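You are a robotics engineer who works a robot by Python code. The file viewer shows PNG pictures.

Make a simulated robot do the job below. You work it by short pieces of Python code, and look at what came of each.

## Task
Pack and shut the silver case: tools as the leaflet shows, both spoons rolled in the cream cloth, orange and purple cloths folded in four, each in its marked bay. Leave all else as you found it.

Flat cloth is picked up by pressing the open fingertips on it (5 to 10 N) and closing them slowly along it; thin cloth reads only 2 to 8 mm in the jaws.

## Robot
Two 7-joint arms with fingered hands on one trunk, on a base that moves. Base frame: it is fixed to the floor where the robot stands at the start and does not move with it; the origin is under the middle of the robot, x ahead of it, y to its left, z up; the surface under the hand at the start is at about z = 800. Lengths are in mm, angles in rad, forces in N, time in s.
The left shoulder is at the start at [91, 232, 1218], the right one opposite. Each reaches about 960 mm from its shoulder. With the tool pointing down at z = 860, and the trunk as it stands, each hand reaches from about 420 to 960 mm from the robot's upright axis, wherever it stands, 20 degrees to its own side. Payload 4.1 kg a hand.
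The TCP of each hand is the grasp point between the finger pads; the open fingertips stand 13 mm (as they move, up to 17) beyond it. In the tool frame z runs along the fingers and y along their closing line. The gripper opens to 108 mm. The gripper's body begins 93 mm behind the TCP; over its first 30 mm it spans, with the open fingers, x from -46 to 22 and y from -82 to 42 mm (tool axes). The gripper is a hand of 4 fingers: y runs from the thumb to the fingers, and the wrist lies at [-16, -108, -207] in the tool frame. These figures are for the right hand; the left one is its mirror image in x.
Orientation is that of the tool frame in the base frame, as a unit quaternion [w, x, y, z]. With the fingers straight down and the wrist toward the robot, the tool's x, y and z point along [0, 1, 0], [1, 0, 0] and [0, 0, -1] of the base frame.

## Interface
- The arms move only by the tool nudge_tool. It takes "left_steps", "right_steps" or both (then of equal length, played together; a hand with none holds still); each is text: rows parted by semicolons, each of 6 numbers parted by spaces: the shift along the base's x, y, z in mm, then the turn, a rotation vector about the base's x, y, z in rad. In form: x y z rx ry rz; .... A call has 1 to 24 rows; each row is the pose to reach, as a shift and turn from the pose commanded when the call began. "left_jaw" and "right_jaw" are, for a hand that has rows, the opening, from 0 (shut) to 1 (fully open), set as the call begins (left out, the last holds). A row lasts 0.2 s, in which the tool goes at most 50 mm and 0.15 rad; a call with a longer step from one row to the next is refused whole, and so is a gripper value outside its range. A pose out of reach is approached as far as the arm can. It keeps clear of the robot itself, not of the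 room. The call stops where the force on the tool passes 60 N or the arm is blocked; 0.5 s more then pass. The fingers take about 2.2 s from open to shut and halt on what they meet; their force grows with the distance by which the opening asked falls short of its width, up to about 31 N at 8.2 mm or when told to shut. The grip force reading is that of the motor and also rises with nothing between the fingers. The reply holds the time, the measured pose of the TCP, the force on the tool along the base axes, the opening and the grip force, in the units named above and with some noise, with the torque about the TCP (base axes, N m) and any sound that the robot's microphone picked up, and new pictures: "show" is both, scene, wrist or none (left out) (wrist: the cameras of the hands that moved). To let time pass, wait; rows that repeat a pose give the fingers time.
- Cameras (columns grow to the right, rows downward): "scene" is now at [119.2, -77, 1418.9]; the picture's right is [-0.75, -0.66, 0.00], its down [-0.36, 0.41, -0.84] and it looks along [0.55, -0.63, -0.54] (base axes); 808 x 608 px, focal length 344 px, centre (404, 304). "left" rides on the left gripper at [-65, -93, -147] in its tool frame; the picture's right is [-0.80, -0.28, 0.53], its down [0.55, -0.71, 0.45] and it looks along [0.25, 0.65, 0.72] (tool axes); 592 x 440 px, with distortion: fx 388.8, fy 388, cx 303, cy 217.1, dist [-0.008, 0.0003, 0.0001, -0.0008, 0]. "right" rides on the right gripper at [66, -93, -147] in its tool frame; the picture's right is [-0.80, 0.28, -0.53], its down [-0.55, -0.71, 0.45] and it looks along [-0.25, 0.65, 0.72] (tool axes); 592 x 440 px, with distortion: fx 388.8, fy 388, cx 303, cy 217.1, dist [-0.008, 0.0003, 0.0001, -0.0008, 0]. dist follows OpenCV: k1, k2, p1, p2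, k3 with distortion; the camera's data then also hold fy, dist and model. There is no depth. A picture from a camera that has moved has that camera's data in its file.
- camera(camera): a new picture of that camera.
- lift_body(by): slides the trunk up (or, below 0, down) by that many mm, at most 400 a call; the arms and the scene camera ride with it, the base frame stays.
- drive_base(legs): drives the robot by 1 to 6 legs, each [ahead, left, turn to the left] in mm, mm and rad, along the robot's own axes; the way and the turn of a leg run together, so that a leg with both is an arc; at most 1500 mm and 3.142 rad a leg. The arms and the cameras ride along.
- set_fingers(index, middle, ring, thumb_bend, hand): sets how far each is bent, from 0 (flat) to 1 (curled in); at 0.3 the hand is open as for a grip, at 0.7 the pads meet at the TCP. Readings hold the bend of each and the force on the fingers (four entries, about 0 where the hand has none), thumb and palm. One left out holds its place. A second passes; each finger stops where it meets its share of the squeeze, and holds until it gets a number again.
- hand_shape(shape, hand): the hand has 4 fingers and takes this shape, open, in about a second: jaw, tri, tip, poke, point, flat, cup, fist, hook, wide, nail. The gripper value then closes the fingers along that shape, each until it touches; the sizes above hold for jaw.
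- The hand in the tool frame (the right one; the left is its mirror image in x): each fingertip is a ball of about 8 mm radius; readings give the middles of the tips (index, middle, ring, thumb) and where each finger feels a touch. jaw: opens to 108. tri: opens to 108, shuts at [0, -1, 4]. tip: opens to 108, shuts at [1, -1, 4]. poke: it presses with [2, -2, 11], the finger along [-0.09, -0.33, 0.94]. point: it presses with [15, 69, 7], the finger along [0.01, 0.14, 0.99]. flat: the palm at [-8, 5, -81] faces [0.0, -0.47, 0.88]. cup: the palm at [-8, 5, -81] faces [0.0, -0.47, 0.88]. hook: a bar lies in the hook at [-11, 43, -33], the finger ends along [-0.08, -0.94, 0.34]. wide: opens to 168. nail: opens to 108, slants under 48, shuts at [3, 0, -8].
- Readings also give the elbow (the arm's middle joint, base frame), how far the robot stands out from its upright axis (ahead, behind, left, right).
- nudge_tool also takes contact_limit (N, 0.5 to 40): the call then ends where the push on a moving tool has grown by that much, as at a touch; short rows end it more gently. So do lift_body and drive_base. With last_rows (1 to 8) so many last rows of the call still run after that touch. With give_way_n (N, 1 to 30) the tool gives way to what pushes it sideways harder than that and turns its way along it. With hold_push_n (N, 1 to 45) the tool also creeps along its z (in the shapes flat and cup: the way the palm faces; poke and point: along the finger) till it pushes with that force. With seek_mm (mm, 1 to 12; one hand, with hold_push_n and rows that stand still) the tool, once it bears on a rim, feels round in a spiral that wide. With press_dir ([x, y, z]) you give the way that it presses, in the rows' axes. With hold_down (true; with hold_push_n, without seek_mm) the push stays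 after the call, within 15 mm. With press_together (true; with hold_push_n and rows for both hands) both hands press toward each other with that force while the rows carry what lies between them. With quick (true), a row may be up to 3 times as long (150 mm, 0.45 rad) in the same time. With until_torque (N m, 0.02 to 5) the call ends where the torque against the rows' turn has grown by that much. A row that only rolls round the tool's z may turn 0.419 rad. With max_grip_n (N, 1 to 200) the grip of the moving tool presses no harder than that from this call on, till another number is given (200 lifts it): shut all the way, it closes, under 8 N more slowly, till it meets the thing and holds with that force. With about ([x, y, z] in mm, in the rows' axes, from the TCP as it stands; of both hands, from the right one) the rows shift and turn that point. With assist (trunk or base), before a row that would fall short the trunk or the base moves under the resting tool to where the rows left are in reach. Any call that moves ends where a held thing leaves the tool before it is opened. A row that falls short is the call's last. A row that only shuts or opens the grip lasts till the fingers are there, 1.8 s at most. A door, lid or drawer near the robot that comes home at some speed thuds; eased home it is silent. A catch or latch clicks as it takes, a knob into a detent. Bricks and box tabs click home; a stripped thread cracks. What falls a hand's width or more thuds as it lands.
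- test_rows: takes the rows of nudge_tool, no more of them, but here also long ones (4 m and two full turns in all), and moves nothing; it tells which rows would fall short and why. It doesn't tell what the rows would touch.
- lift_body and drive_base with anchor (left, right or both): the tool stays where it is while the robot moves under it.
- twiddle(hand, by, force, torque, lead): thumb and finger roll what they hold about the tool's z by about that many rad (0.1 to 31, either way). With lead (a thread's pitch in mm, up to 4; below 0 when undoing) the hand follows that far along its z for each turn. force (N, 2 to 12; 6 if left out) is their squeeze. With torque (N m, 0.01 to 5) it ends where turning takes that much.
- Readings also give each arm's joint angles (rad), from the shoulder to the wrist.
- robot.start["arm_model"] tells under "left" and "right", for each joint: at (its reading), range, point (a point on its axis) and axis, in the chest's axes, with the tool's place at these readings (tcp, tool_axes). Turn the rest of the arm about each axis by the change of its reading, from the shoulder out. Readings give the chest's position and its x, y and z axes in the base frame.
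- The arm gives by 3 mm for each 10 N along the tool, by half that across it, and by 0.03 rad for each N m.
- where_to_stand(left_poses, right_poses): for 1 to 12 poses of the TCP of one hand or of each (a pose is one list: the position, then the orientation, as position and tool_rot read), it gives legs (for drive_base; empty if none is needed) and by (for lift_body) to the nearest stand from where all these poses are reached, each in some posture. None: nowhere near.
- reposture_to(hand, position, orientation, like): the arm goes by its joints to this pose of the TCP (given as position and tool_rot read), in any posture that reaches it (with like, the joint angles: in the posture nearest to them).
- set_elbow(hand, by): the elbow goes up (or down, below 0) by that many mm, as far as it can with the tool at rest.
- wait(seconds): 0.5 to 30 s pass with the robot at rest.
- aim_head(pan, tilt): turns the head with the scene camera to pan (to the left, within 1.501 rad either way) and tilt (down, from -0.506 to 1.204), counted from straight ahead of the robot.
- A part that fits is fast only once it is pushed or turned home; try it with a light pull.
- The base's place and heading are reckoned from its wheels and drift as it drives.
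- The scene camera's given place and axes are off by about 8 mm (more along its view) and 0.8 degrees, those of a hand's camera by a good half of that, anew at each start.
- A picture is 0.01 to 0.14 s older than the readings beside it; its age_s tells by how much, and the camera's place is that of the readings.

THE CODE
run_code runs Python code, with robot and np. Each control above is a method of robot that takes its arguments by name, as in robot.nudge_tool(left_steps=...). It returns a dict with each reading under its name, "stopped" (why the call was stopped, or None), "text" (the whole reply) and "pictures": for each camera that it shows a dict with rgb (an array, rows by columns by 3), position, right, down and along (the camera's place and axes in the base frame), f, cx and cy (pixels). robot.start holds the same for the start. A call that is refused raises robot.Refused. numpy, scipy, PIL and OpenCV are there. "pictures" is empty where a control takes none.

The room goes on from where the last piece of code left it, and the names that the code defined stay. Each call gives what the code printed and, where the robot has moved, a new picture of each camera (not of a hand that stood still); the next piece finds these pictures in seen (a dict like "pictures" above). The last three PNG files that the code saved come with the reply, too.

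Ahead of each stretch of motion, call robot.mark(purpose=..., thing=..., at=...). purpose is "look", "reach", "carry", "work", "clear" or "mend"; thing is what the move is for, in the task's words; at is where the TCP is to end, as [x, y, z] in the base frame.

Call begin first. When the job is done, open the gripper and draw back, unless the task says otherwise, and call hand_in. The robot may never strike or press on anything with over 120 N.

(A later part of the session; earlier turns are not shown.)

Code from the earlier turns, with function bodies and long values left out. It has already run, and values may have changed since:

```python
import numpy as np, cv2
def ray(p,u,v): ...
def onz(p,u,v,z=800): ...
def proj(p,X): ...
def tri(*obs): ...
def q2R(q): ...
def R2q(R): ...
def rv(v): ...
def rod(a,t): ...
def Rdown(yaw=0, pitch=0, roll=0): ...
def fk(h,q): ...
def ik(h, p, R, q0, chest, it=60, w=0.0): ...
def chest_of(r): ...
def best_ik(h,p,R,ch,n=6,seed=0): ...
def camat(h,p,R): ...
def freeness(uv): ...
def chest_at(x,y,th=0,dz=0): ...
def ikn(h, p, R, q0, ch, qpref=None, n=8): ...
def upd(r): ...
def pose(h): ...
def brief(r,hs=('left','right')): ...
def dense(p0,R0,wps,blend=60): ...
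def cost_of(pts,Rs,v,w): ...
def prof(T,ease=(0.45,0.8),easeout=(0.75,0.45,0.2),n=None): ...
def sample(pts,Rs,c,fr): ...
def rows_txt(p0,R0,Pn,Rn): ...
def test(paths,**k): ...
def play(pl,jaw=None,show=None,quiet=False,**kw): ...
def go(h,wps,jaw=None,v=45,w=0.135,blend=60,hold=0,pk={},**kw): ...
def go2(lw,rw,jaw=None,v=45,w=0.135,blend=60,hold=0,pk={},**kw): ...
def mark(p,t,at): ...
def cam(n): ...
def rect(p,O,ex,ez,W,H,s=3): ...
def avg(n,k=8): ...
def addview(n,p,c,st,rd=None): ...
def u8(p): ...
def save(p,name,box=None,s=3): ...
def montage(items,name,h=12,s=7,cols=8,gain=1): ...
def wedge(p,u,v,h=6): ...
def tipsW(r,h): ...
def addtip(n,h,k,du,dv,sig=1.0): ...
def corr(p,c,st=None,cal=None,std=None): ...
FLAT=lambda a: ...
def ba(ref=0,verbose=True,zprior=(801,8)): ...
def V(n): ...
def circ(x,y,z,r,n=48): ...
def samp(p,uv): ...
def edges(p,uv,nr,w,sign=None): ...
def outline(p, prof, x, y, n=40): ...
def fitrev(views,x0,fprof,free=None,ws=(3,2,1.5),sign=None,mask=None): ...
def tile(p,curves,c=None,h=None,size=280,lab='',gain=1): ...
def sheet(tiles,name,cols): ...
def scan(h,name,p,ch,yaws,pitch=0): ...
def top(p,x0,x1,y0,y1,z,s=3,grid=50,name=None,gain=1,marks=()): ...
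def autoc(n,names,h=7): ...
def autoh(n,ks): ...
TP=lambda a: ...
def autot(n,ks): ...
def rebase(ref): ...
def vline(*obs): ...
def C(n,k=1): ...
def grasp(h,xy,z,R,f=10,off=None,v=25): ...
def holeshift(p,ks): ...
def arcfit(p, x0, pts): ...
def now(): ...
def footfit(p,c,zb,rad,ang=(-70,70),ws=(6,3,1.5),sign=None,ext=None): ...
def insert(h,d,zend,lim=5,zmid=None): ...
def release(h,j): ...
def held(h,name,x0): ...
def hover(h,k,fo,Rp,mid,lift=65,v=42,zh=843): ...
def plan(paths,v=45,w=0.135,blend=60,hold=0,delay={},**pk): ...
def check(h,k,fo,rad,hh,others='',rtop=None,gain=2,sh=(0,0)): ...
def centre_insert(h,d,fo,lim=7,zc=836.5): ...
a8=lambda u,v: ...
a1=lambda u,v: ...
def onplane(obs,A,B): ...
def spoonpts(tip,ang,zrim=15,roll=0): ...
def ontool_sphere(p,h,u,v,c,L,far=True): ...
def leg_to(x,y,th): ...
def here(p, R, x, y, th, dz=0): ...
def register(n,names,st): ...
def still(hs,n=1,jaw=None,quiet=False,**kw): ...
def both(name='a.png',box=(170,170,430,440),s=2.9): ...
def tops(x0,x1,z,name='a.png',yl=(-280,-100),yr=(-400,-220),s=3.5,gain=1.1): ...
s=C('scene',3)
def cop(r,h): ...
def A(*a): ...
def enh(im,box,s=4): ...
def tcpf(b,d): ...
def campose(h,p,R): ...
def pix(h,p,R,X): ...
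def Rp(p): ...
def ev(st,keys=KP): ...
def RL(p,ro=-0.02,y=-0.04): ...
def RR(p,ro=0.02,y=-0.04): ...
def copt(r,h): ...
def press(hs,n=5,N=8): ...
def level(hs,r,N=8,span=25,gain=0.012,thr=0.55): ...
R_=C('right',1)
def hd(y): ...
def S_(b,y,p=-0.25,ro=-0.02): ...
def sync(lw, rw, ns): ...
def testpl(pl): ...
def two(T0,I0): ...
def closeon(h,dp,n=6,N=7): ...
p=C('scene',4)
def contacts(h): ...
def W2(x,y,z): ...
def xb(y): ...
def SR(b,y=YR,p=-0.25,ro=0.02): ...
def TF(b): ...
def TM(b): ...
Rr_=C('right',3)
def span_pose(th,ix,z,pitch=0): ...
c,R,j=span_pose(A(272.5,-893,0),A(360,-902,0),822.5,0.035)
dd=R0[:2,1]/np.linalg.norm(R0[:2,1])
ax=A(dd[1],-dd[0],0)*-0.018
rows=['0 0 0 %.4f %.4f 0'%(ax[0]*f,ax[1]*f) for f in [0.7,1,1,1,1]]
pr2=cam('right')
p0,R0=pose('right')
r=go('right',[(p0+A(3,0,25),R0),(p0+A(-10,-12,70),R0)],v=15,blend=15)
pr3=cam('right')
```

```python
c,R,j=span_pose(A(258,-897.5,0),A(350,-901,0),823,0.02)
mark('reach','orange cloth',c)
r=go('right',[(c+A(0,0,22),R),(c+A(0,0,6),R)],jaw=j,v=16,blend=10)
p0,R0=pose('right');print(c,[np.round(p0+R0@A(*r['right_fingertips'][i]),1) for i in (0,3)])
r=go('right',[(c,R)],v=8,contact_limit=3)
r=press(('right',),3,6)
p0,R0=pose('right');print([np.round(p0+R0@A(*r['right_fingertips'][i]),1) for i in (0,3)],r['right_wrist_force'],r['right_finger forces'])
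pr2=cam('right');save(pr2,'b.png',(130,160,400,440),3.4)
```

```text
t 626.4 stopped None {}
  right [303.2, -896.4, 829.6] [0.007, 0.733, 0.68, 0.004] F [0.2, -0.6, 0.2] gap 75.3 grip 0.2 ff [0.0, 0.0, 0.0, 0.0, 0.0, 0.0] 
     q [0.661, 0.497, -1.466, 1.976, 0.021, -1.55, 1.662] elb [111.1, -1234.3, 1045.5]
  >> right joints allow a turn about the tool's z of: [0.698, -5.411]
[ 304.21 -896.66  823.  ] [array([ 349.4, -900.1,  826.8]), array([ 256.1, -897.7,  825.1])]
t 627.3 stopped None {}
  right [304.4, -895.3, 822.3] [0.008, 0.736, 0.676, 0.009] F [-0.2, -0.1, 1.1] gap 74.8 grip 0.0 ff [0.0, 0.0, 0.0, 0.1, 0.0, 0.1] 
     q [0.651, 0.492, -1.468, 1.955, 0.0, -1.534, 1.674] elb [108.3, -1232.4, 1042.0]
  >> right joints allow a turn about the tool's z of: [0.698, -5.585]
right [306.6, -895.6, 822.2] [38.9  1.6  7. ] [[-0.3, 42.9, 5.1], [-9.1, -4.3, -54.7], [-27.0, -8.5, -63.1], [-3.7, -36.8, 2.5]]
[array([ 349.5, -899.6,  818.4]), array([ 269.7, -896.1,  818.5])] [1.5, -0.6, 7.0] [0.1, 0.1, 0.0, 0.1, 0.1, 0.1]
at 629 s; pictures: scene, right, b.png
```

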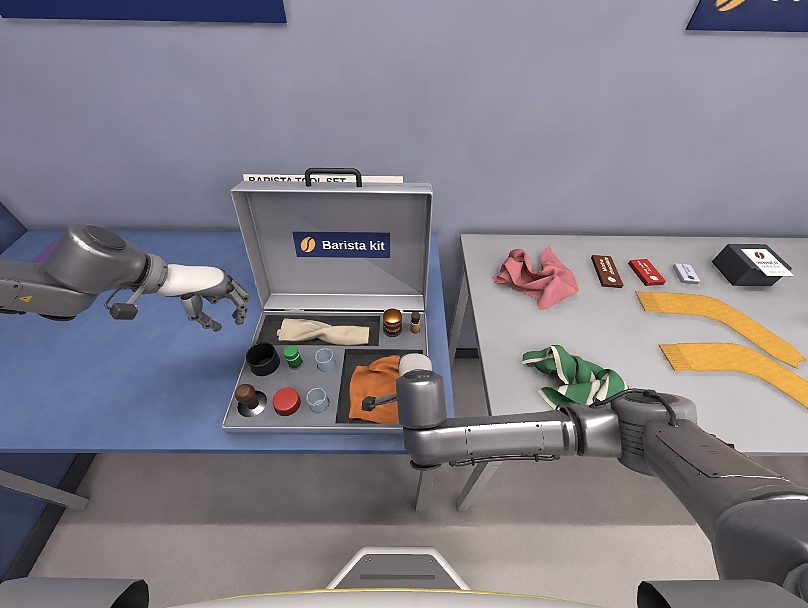

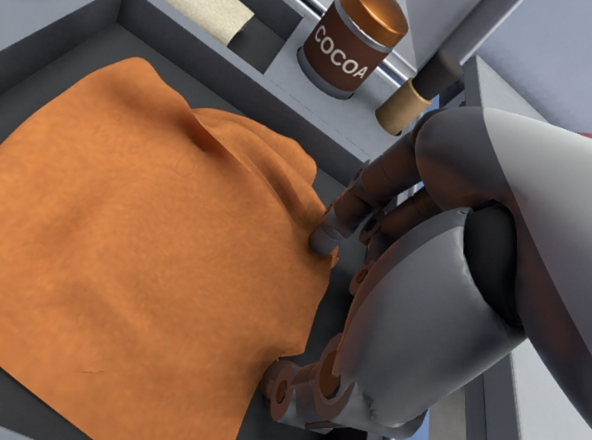

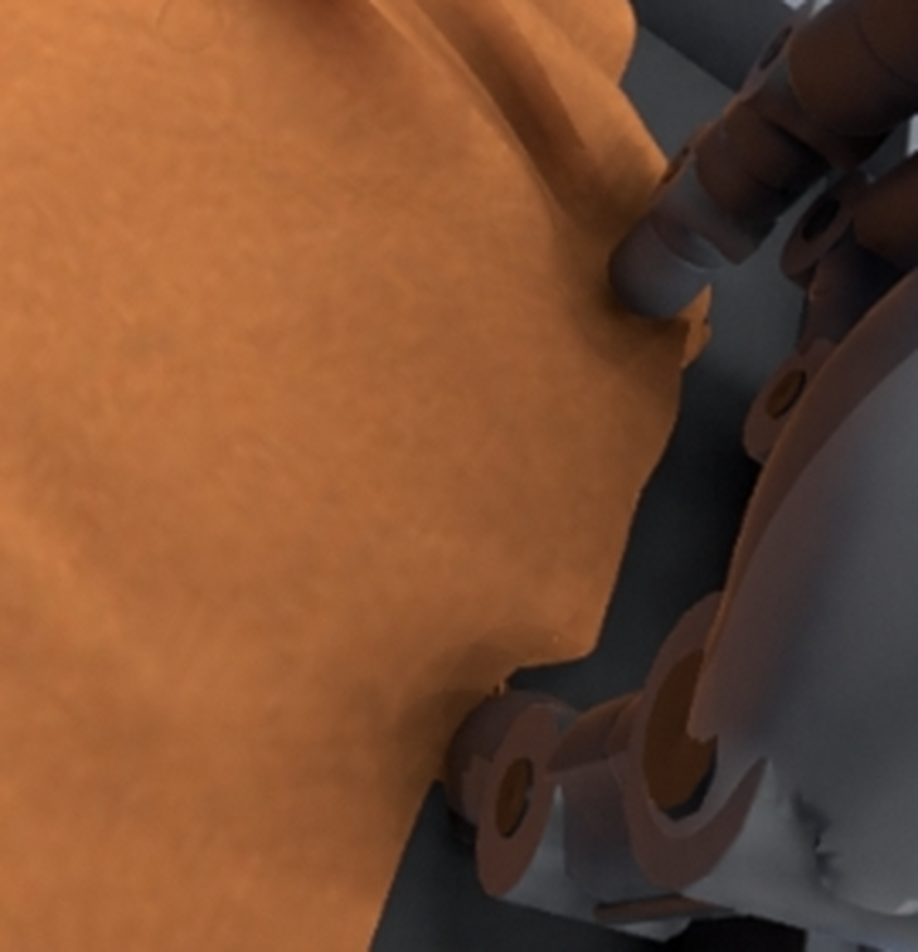

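```python
mark('work','orange cloth',(312,-896,820))
R0=pose('right')[1];dd=R0[:2,1]/np.linalg.norm(R0[:2,1]);ax=A(dd[1],-dd[0],0)
rows=['%.1f 0 0 %.4f %.4f 0'%(x,ax[0]*f,ax[1]*f) for x,f in [(0,0.004),(1,0.004),(3,0.0),(5,-0.006),(6,-0.012),(6,-0.016),(6,-0.016)]]
r=upd(robot.nudge_tool(right_steps='; '.join(rows),right_jaw=1.0,hold_push_n=6))
brief(r,('right',))
p0,R0=pose('right');print([np.round(p0+R0@A(*r['right_fingertips'][i]),1) for i in (0,3)],copt(r,'right'))
pr2=cam('right');save(pr2,'b.png',None,1.8)
top(pr2,200,440,-950,-720,814,4,25,'c.png')
top(cam('scene'),200,440,-950,-720,814,4,25,'a.png')
```

```text
t 630.5 stopped None {}
  right [311.2, -895.9, 819.3] [0.002, 0.736, 0.677, 0.003] F [1.9, -0.3, 2.4] gap 101.7 grip 0.0 ff [0.0, 0.0, 0.0, 0.1, 0.0, 0.0] 
     q [0.658, 0.489, -1.456, 1.934, 0.03, -1.518, 1.66] elb [110.0, -1232.0, 1042.0]
  >> right joints allow a turn about the tool's z of: [1.047, -6.283]
[array([ 373.5, -901.1,  816.9]), array([ 249.7, -899.5,  816.8])] (68.98213159615709, 11.491106145644466, 2.4, array([ 1.  , -0.08]))
at 631 s; pictures: scene, right, b.png, c.png, a.png
```

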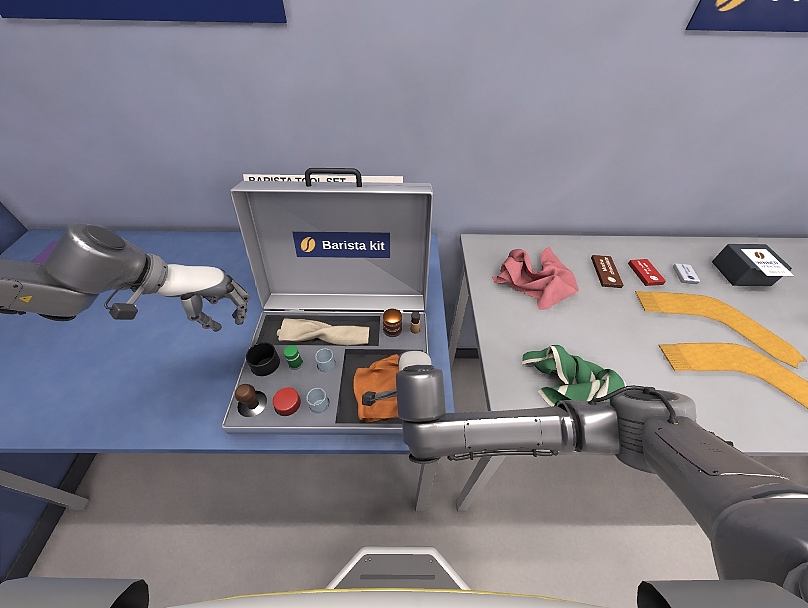

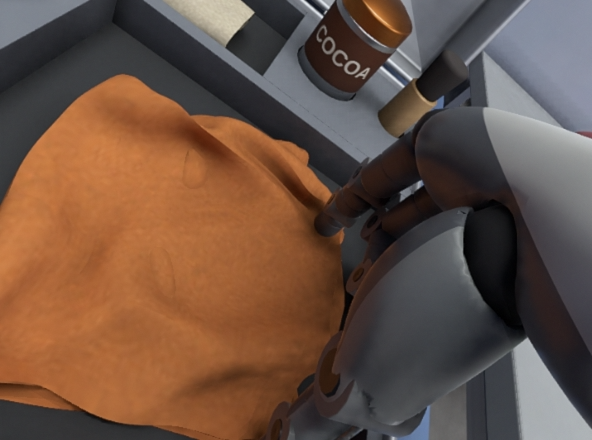

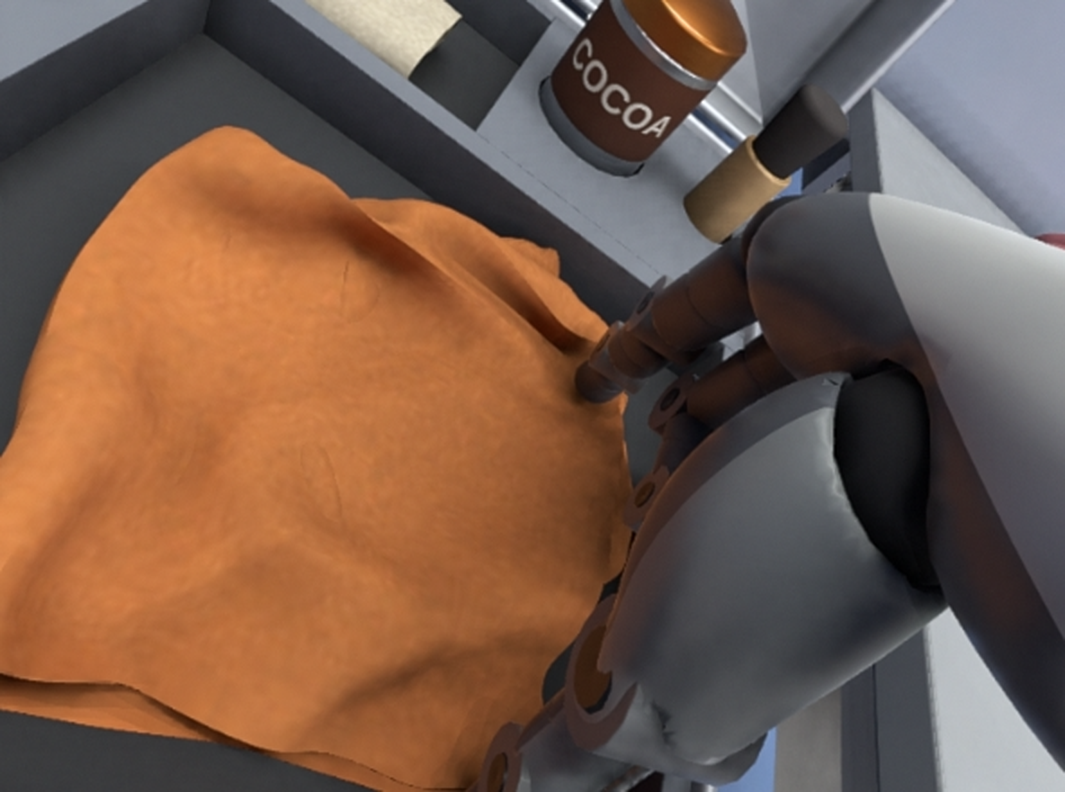

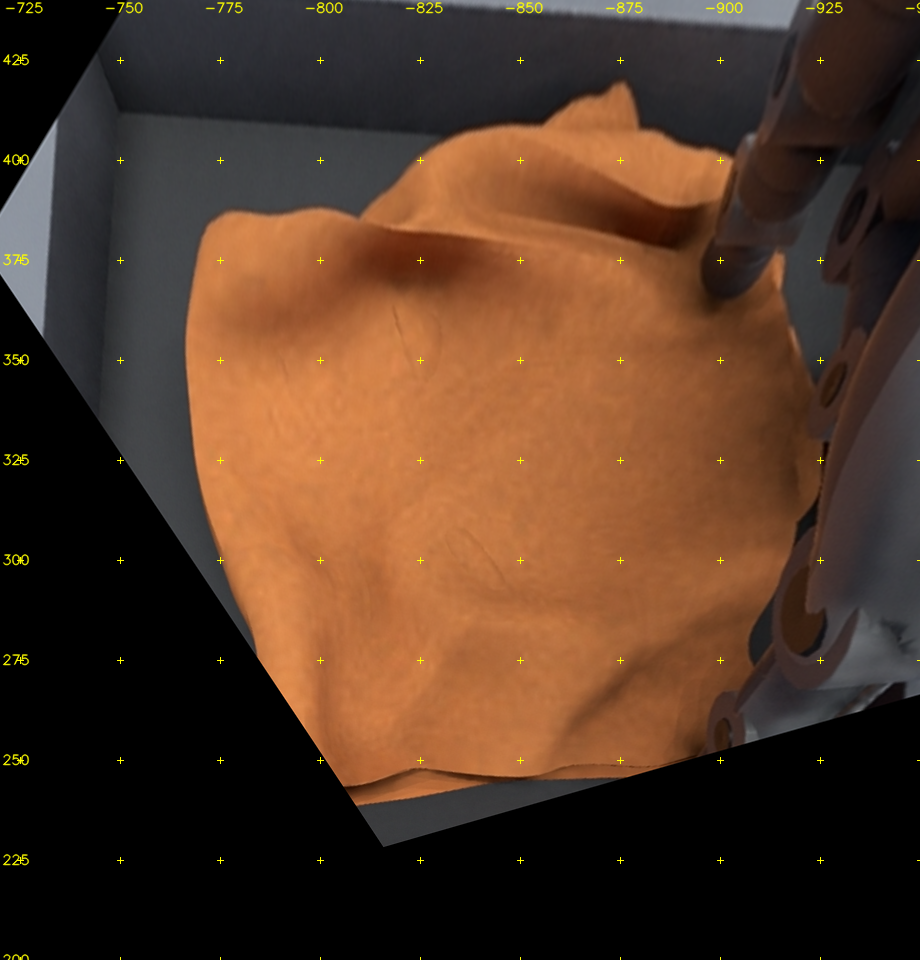

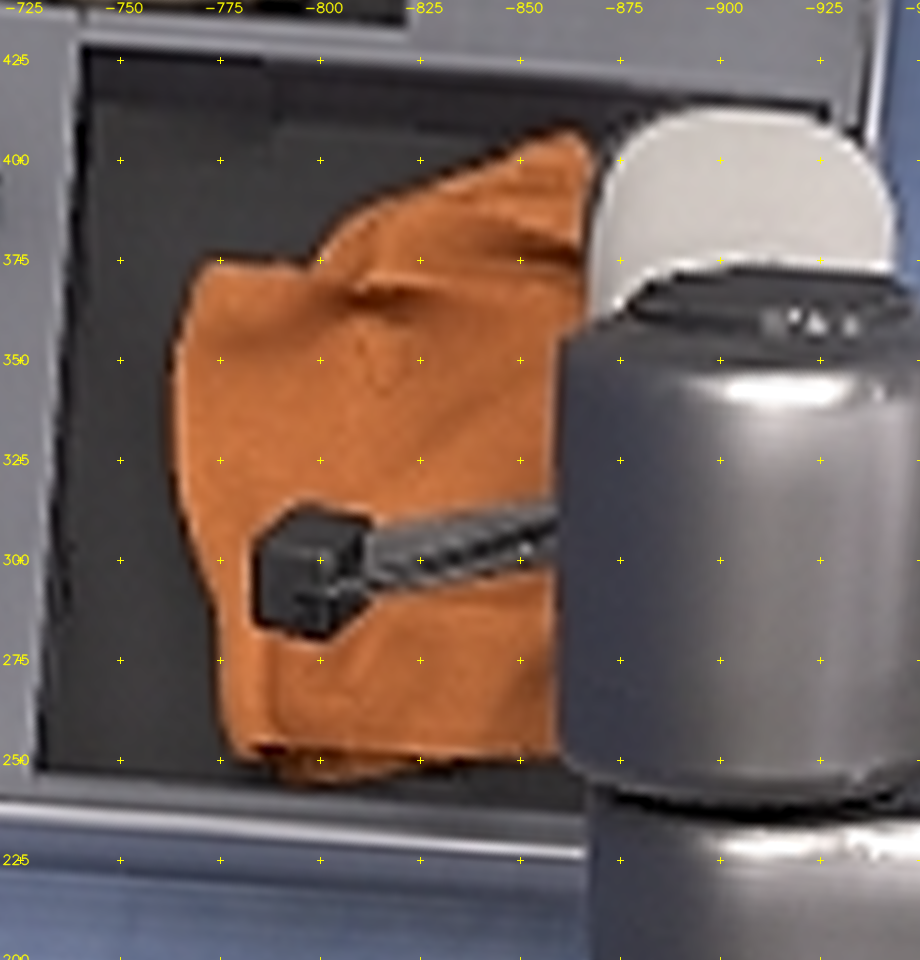

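```python
p0,R0=pose('right')
mark('clear','orange cloth',(320,-985,965))
r=go('right',[(p0+A(0,0,30),R0),(A(315,-915,900),R0)],v=18,blend=15)
pr3=cam('right');save(pr3,'b.png',None,1.8)
r=go('right',[(A(320,-985,965),Rdown(-0.1,0,0))],v=35)
top(pr3,200,440,-950,-720,816,4,25,'c.png')
ps=cam('scene');top(ps,200,440,-950,-720,816,4,25,'a.png')
```

```text
t 633.8 stopped None {}
  right [315.0, -914.7, 899.5] [0.001, 0.736, 0.677, 0.001] F [0.7, -0.1, -0.6] gap 103.5 grip 0.0 ff [0.0, 0.0, 0.1, 0.0, 0.1, 0.0] 
     q [0.721, 0.56, -1.361, 2.138, 0.145, -1.667, 1.609] elb [128.7, -1251.6, 1073.0]
  >> right joints allow a turn about the tool's z of: [0.524, -1.571]
t 635.4 stopped None {}
  right [318.8, -986.7, 967.1] [0.002, 0.741, 0.671, 0.002] F [0.4, -0.3, -0.1] gap 103.5 grip 0.1 ff [0.0, 0.0, 0.0, 0.0, 0.0, 0.0] 
     q [0.74, 0.759, -1.227, 2.335, 0.279, -1.698, 1.56] elb [118.0, -1315.7, 1114.5]
  >> right joints allow a turn about the tool's z of: [0.349, -4.887]
at 635 s; pictures: scene, right, b.png, c.png, a.png
```

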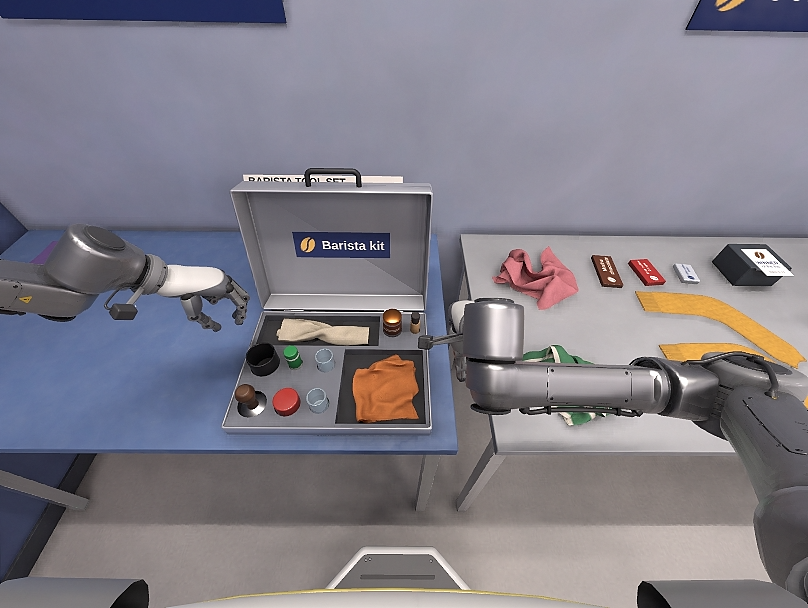

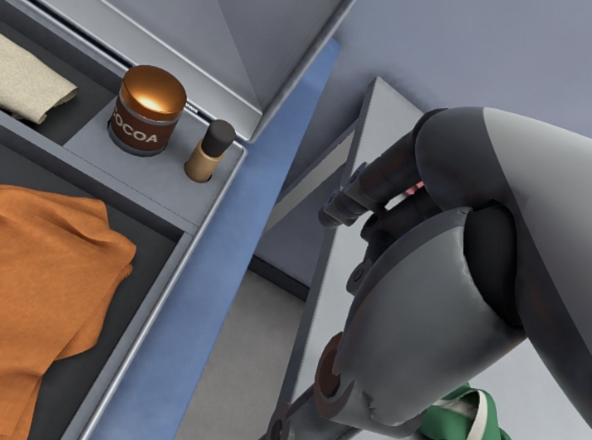

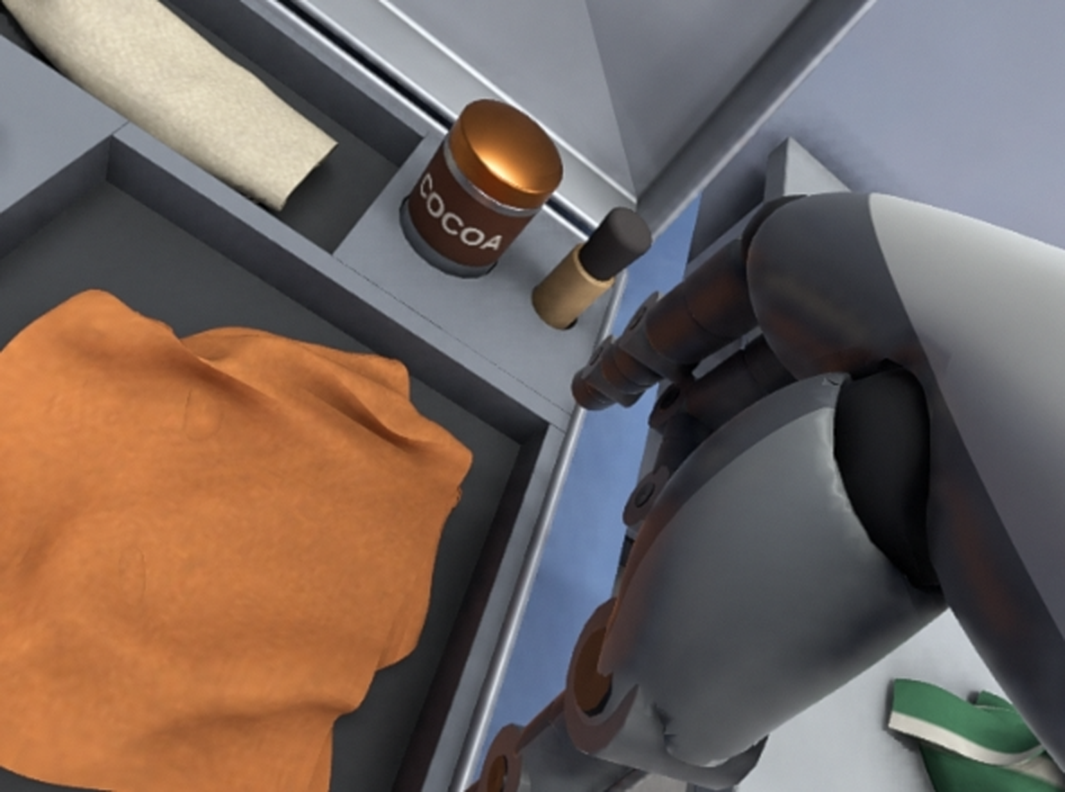

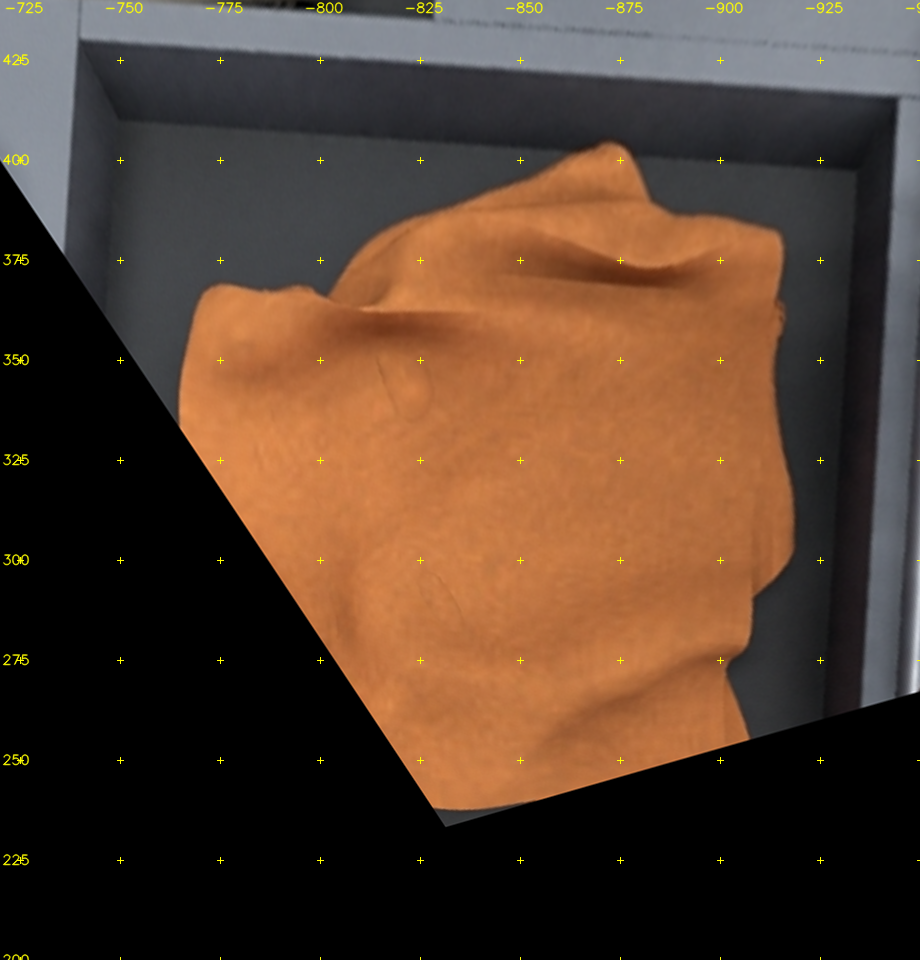

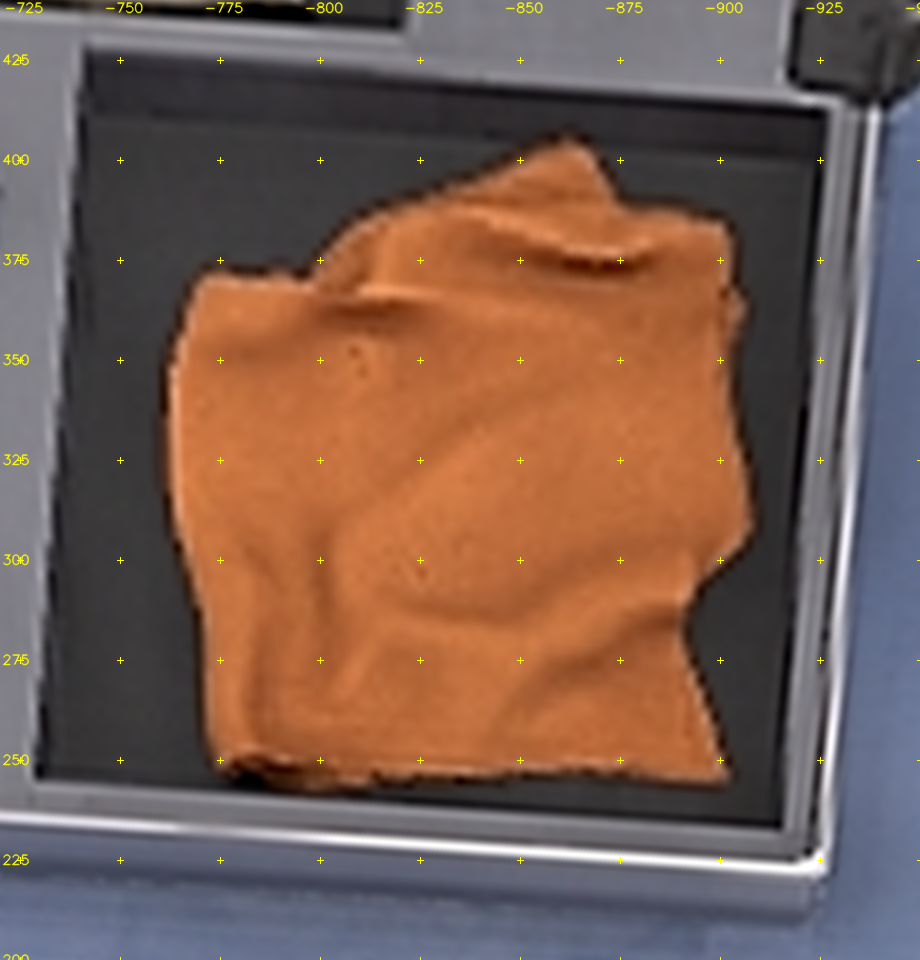

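```python
pr4=cam('right')
def enh(p,box,s,name,lo=None,hi=None,ch=0):
    x0,y0,x1,y1=box;g=p['rgb'][y0:y1,x0:x1,ch].astype(float)
    lo=np.percentile(g[g>110],2) if lo is None else lo;hi=np.percentile(g,99.8) if hi is None else hi
    g=np.clip((g-lo)/(hi-lo),0,1)*255
    save(np.dstack([g]*3),name,None,s)
enh(pr4,(0,170,170,440),3.6,'a.png')
enh(pr3,(0,150,290,440),3.4,'b.png')
enh(pr2,(0,60,380,440),2.6,'c.png')
```

```text
at 635 s; pictures: a.png, b.png, c.png
```

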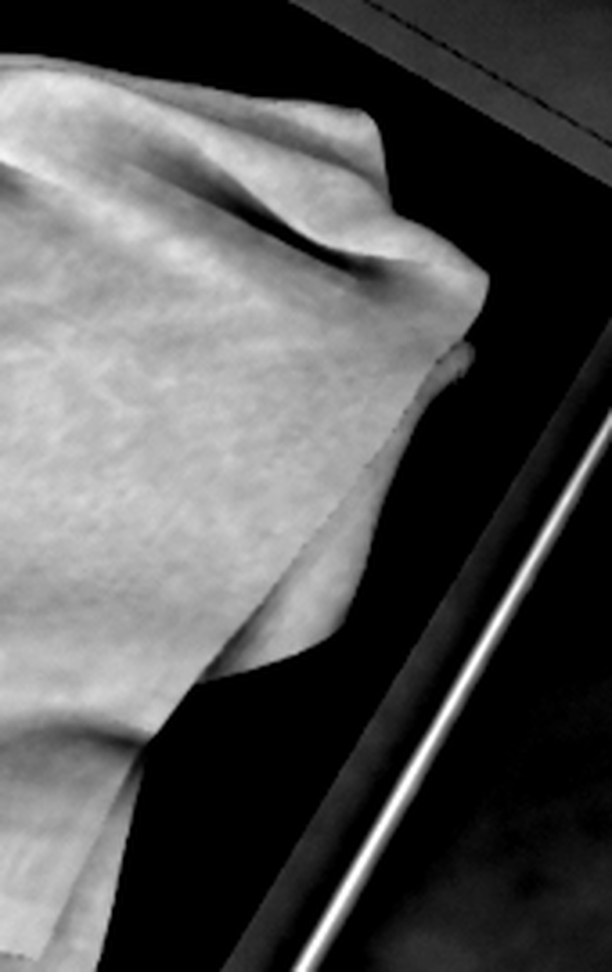

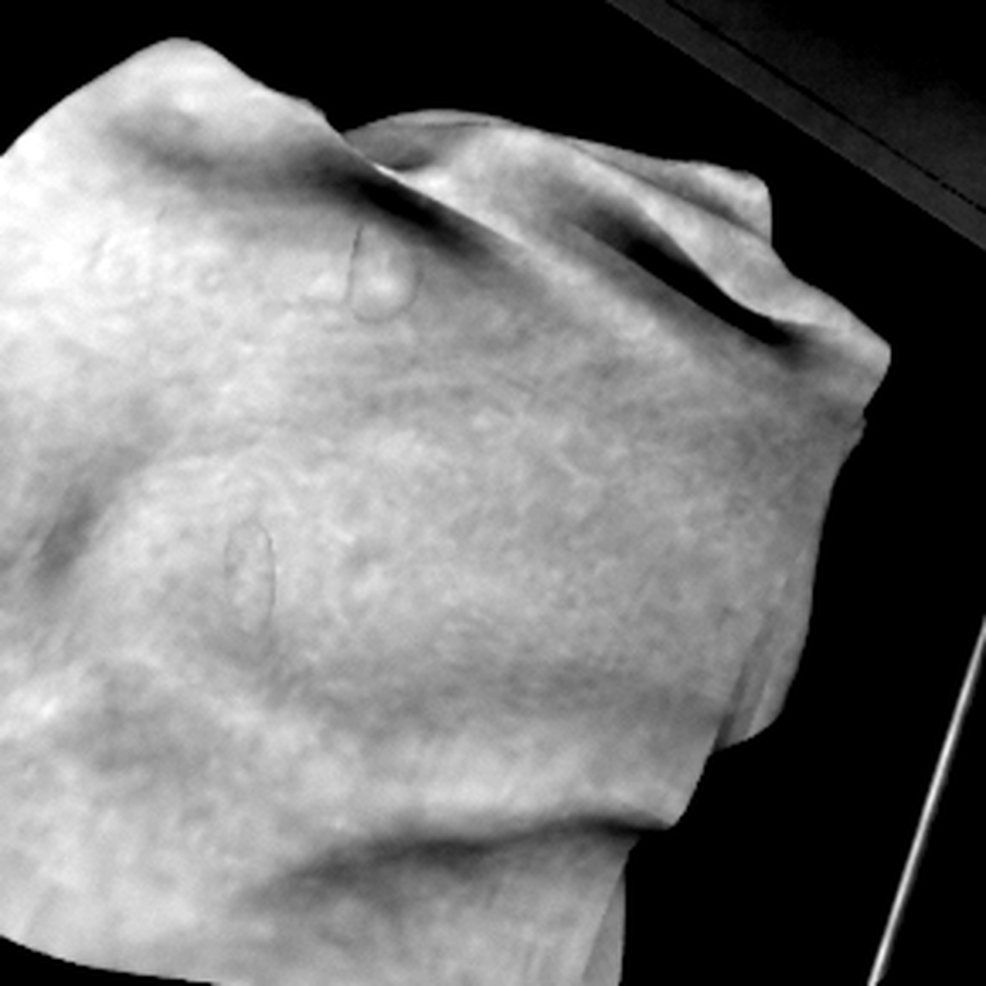

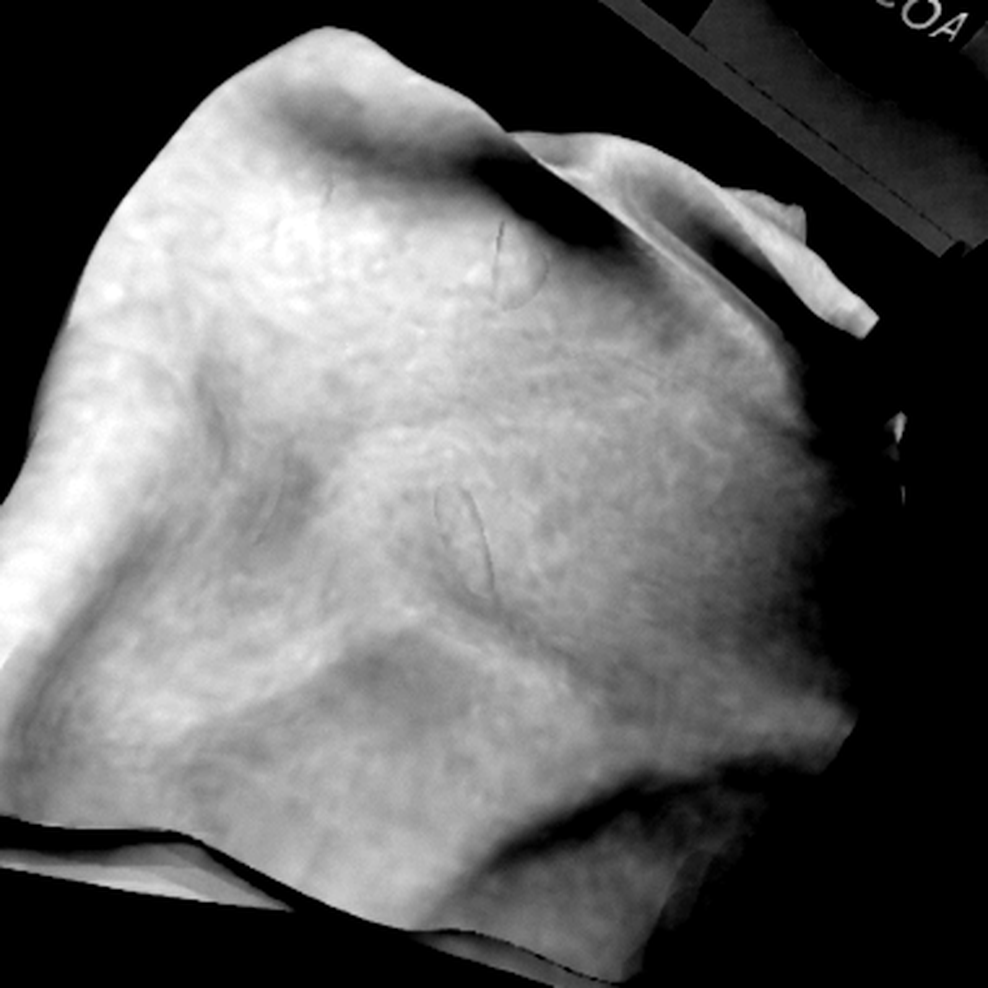

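```python
L=[]
for k,v in list(globals().items()):
    if isinstance(v,dict) and 'rgb' in v: L.append((k,v))
    elif isinstance(v,dict):
        for kk,vv in v.items():
            if isinstance(vv,dict) and 'rgb' in vv: L.append((k+'.'+str(kk),vv))
    elif isinstance(v,(list,tuple)) and len(v)<50:
        for i,vv in enumerate(v):
            if isinstance(vv,dict) and 'rgb' in vv: L.append((k+'[%d]'%i,vv))
out=[]
for k,v in L:
    im=v['rgb'].astype(int);m=((im[...,0]>150)&(im[...,1]>70)&(im[...,1]<0.68*im[...,0])&(im[...,2]<0.45*im[...,0])).mean()
    if m>0.006: out.append((k,v,m))
print(len(L),[(k,np.round(v['position']).tolist(),round(m,3)) for k,v,m in out])
```

```text
33 [('seen.scene', [-44.0, -852.0, 1514.0], np.float64(0.007)), ('seen.right', [234.0, -912.0, 1114.0], np.float64(0.075)), ('seen.left', [287.0, -496.0, 1139.0], np.float64(0.056)), ('s', [-18.0, -414.0, 1527.0], np.float64(0.011)), ('p', [-17.0, -414.0, 1528.0], np.float64(0.007)), ('S1', [140.0, -3.0, 1393.0], np.float64(0.023)), ('S0', [119.0, -77.0, 1419.0], np.float64(0.01)), ('S1b', [141.0, -2.0, 1392.0], np.float64(0.017)), ('R1', [210.0, -932.0, 1062.0], np.float64(0.066)), ('S2', [139.0, -410.0, 1392.0], np.float64(0.031)), ('S3', [141.0, -405.0, 1392.0], np.float64(0.03)), ('pr', [234.0, -806.0, 1020.0], np.float64(0.261)), ('ps', [-44.0, -852.0, 1514.0], np.float64(0.007)), ('Rr_', [286.0, -965.0, 1017.0], np.float64(0.11)), ('l', [307.0, 117.0, 1030.0], np.float64(0.071)), ('s_', [-18.0, -414.0, 1529.0], np.float64(0.014)), ('R_', [260.0, -247.0, 1115.0], np.float64(0.009)), ('L1', [362.0, -230.0, 989.0], np.float64(0.197)), ('pr1', [234.0, -806.0, 1020.0], np.float64(0.269)), ('pr2', [224.0, -822.0, 967.0], np.float64(0.304)), ('pr3', [228.0, -841.0, 1047.0], np.float64(0.216)), ('pr4',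 [234.0, -912.0, 1114.0], np.float64(0.081))]
at 635 s; pictures: none, as the robot has not moved
```

```python
pl=cam('left');save(pl,'a.png',None,1.8)
im=np.vstack([np.hstack([p['rgb'][150:590,108:700],s['rgb'][150:590,108:700]]),np.hstack([R_['rgb'],Rr_['rgb']])])
save(im,'b.png',None,1.2)
```

```text
at 635 s; pictures: a.png, b.png
```

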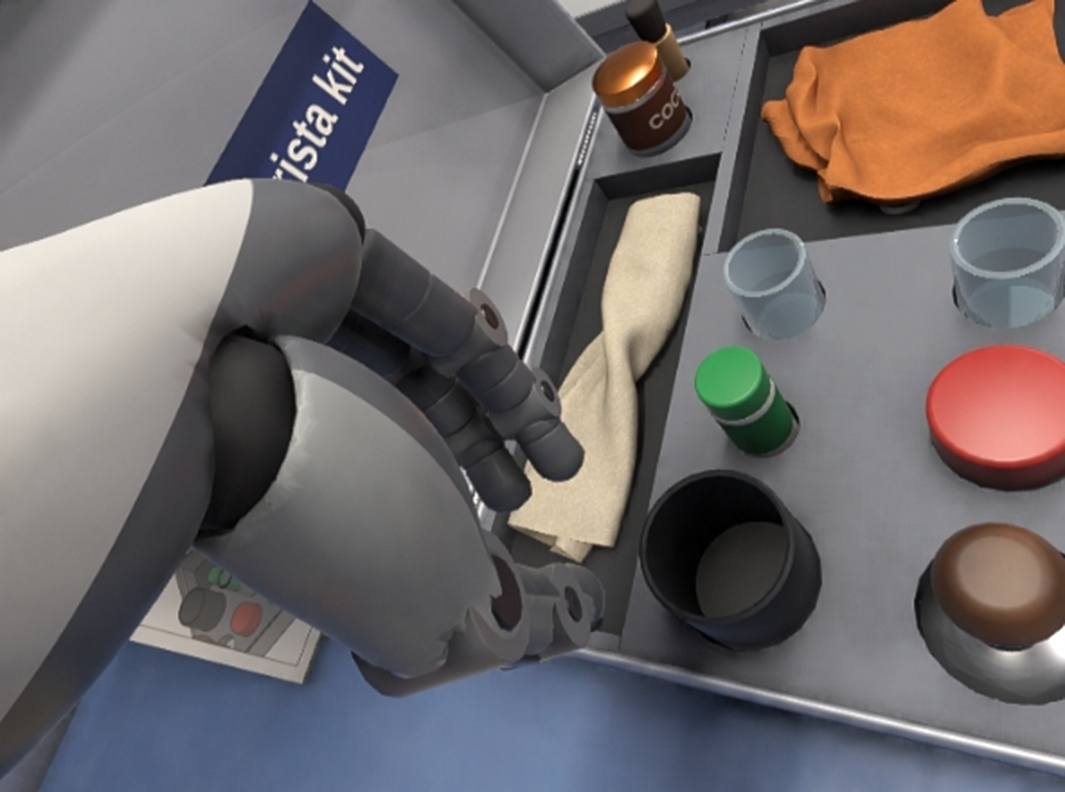

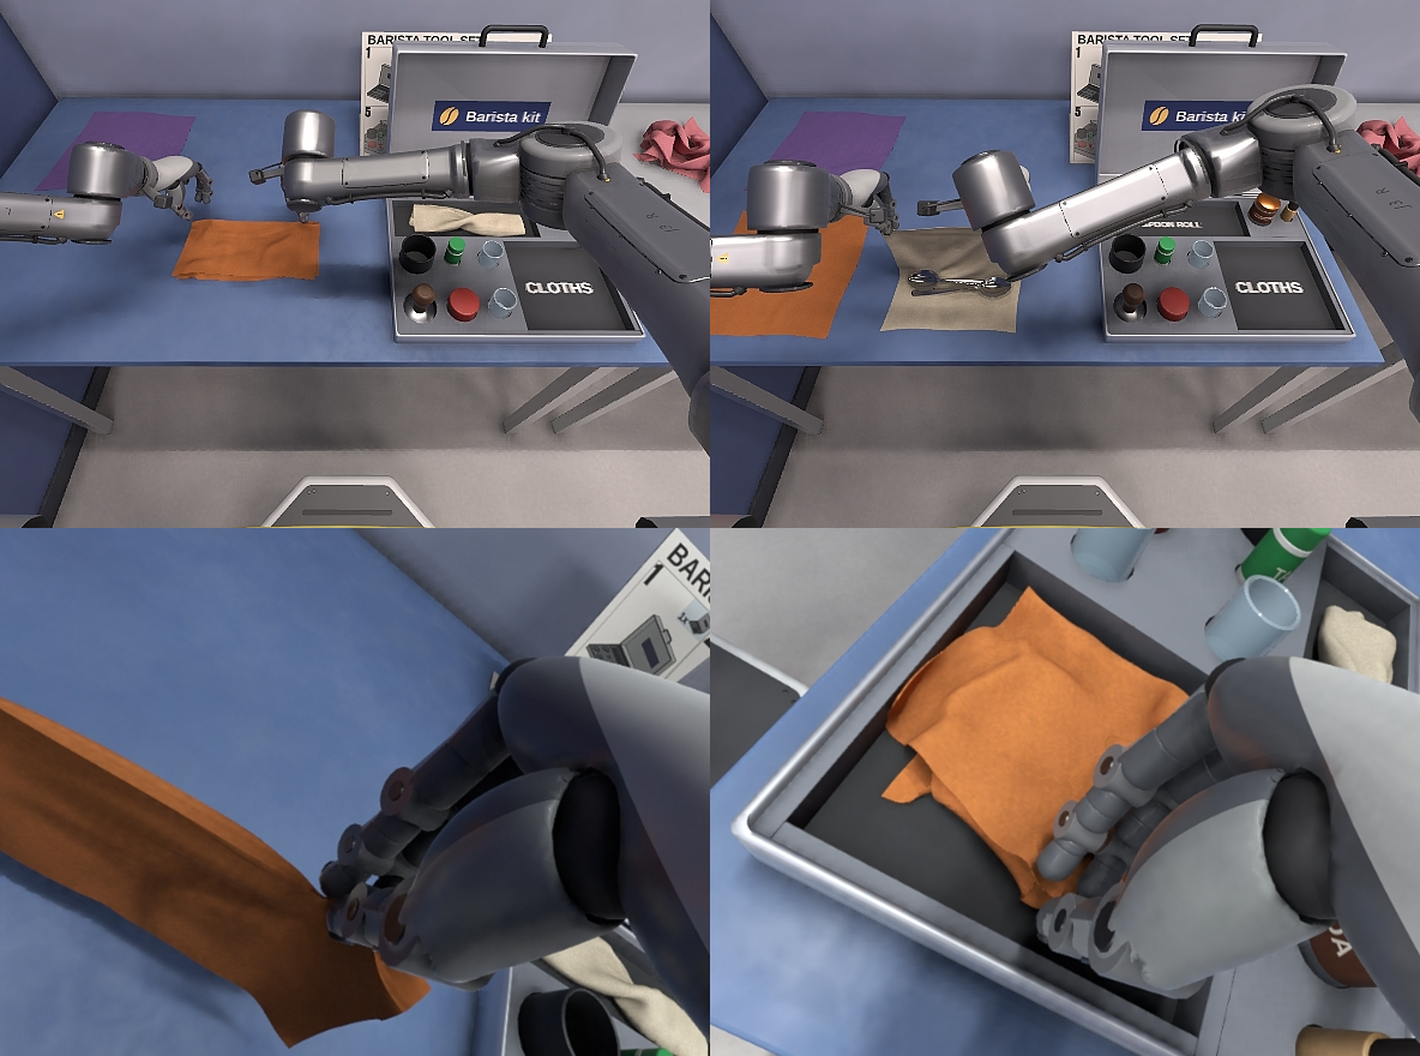

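```python
print([ (np.round(j['range'],2).tolist()) for j in robot.start['arm_model']['right']['joints']] if 'joints' in robot.start['arm_model']['right'] else robot.start['arm_model']['right'].keys())
for pit in (0,0.4,0.8):
    print(pit);test({'right':[(A(340,-894,860),Rdown(0,0,0)),(A(340,-894,1000),Rdown(0,0,0)),(A(360,-900,1220),Rdown(0,pit,0))]})
```

```text
dict_keys(['at', 'range', 'point', 'axis', 'slides', 'tcp', 'tool_axes', 'ax'])
0
13 rows; every row is in reach
0.4
13 rows; every row is in reach
0.8
14 rows; every row is in reach
at 635 s; pictures: scene
```

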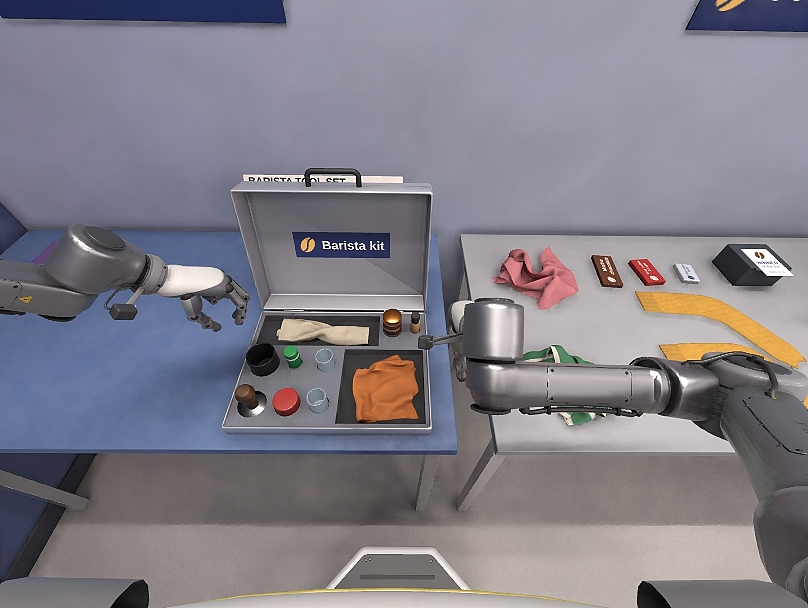

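```python
mark('mend','orange cloth',(340,-895,824))
r=upd(robot.hand_shape(shape='tri',hand='right'))
Rp=Rdown(-0.03,0.0,0.0)
r=go('right',[(A(335,-905,890),Rp),(A(340,-895,848),Rp)],jaw=0.38,v=28,blend=30,hold=1)
print(r['right_fingertips'],contacts('right'))
pr5=cam('right');save(pr5,'b.png',None,1.8)
top(pr5,200,440,-950,-720,818,4,25,'c.png',marks=[(c[0],c[1],4) for c in contacts('right')])
```

```text
t 638.4 stopped None {}
  right [341.1, -893.5, 846.5] [-0.003, 0.717, 0.697, -0.002] F [0.7, -0.4, 0.8] gap 41.4 grip 0.1 ff [0.1, 0.1, 0.0, 0.1, 0.0, 0.0] 
     q [0.719, 0.503, -1.398, 1.939, 0.126, -1.489, 1.574] elb [129.4, -1230.5, 1061.7]
  >> right joints allow a turn about the tool's z of: [1.396, -1.745]
[[9.8, 28.0, 4.8], [-9.1, 28.0, 4.3], [-26.5, -8.4, -60.0], [-2.0, -28.5, 2.8]] [array([ 369.33, -884.49,  841.51]), array([ 368.8 , -903.38,  841.99]), array([ 312.54, -894.69,  843.9 ])]
at 638 s; pictures: scene, right, b.png, c.png
```

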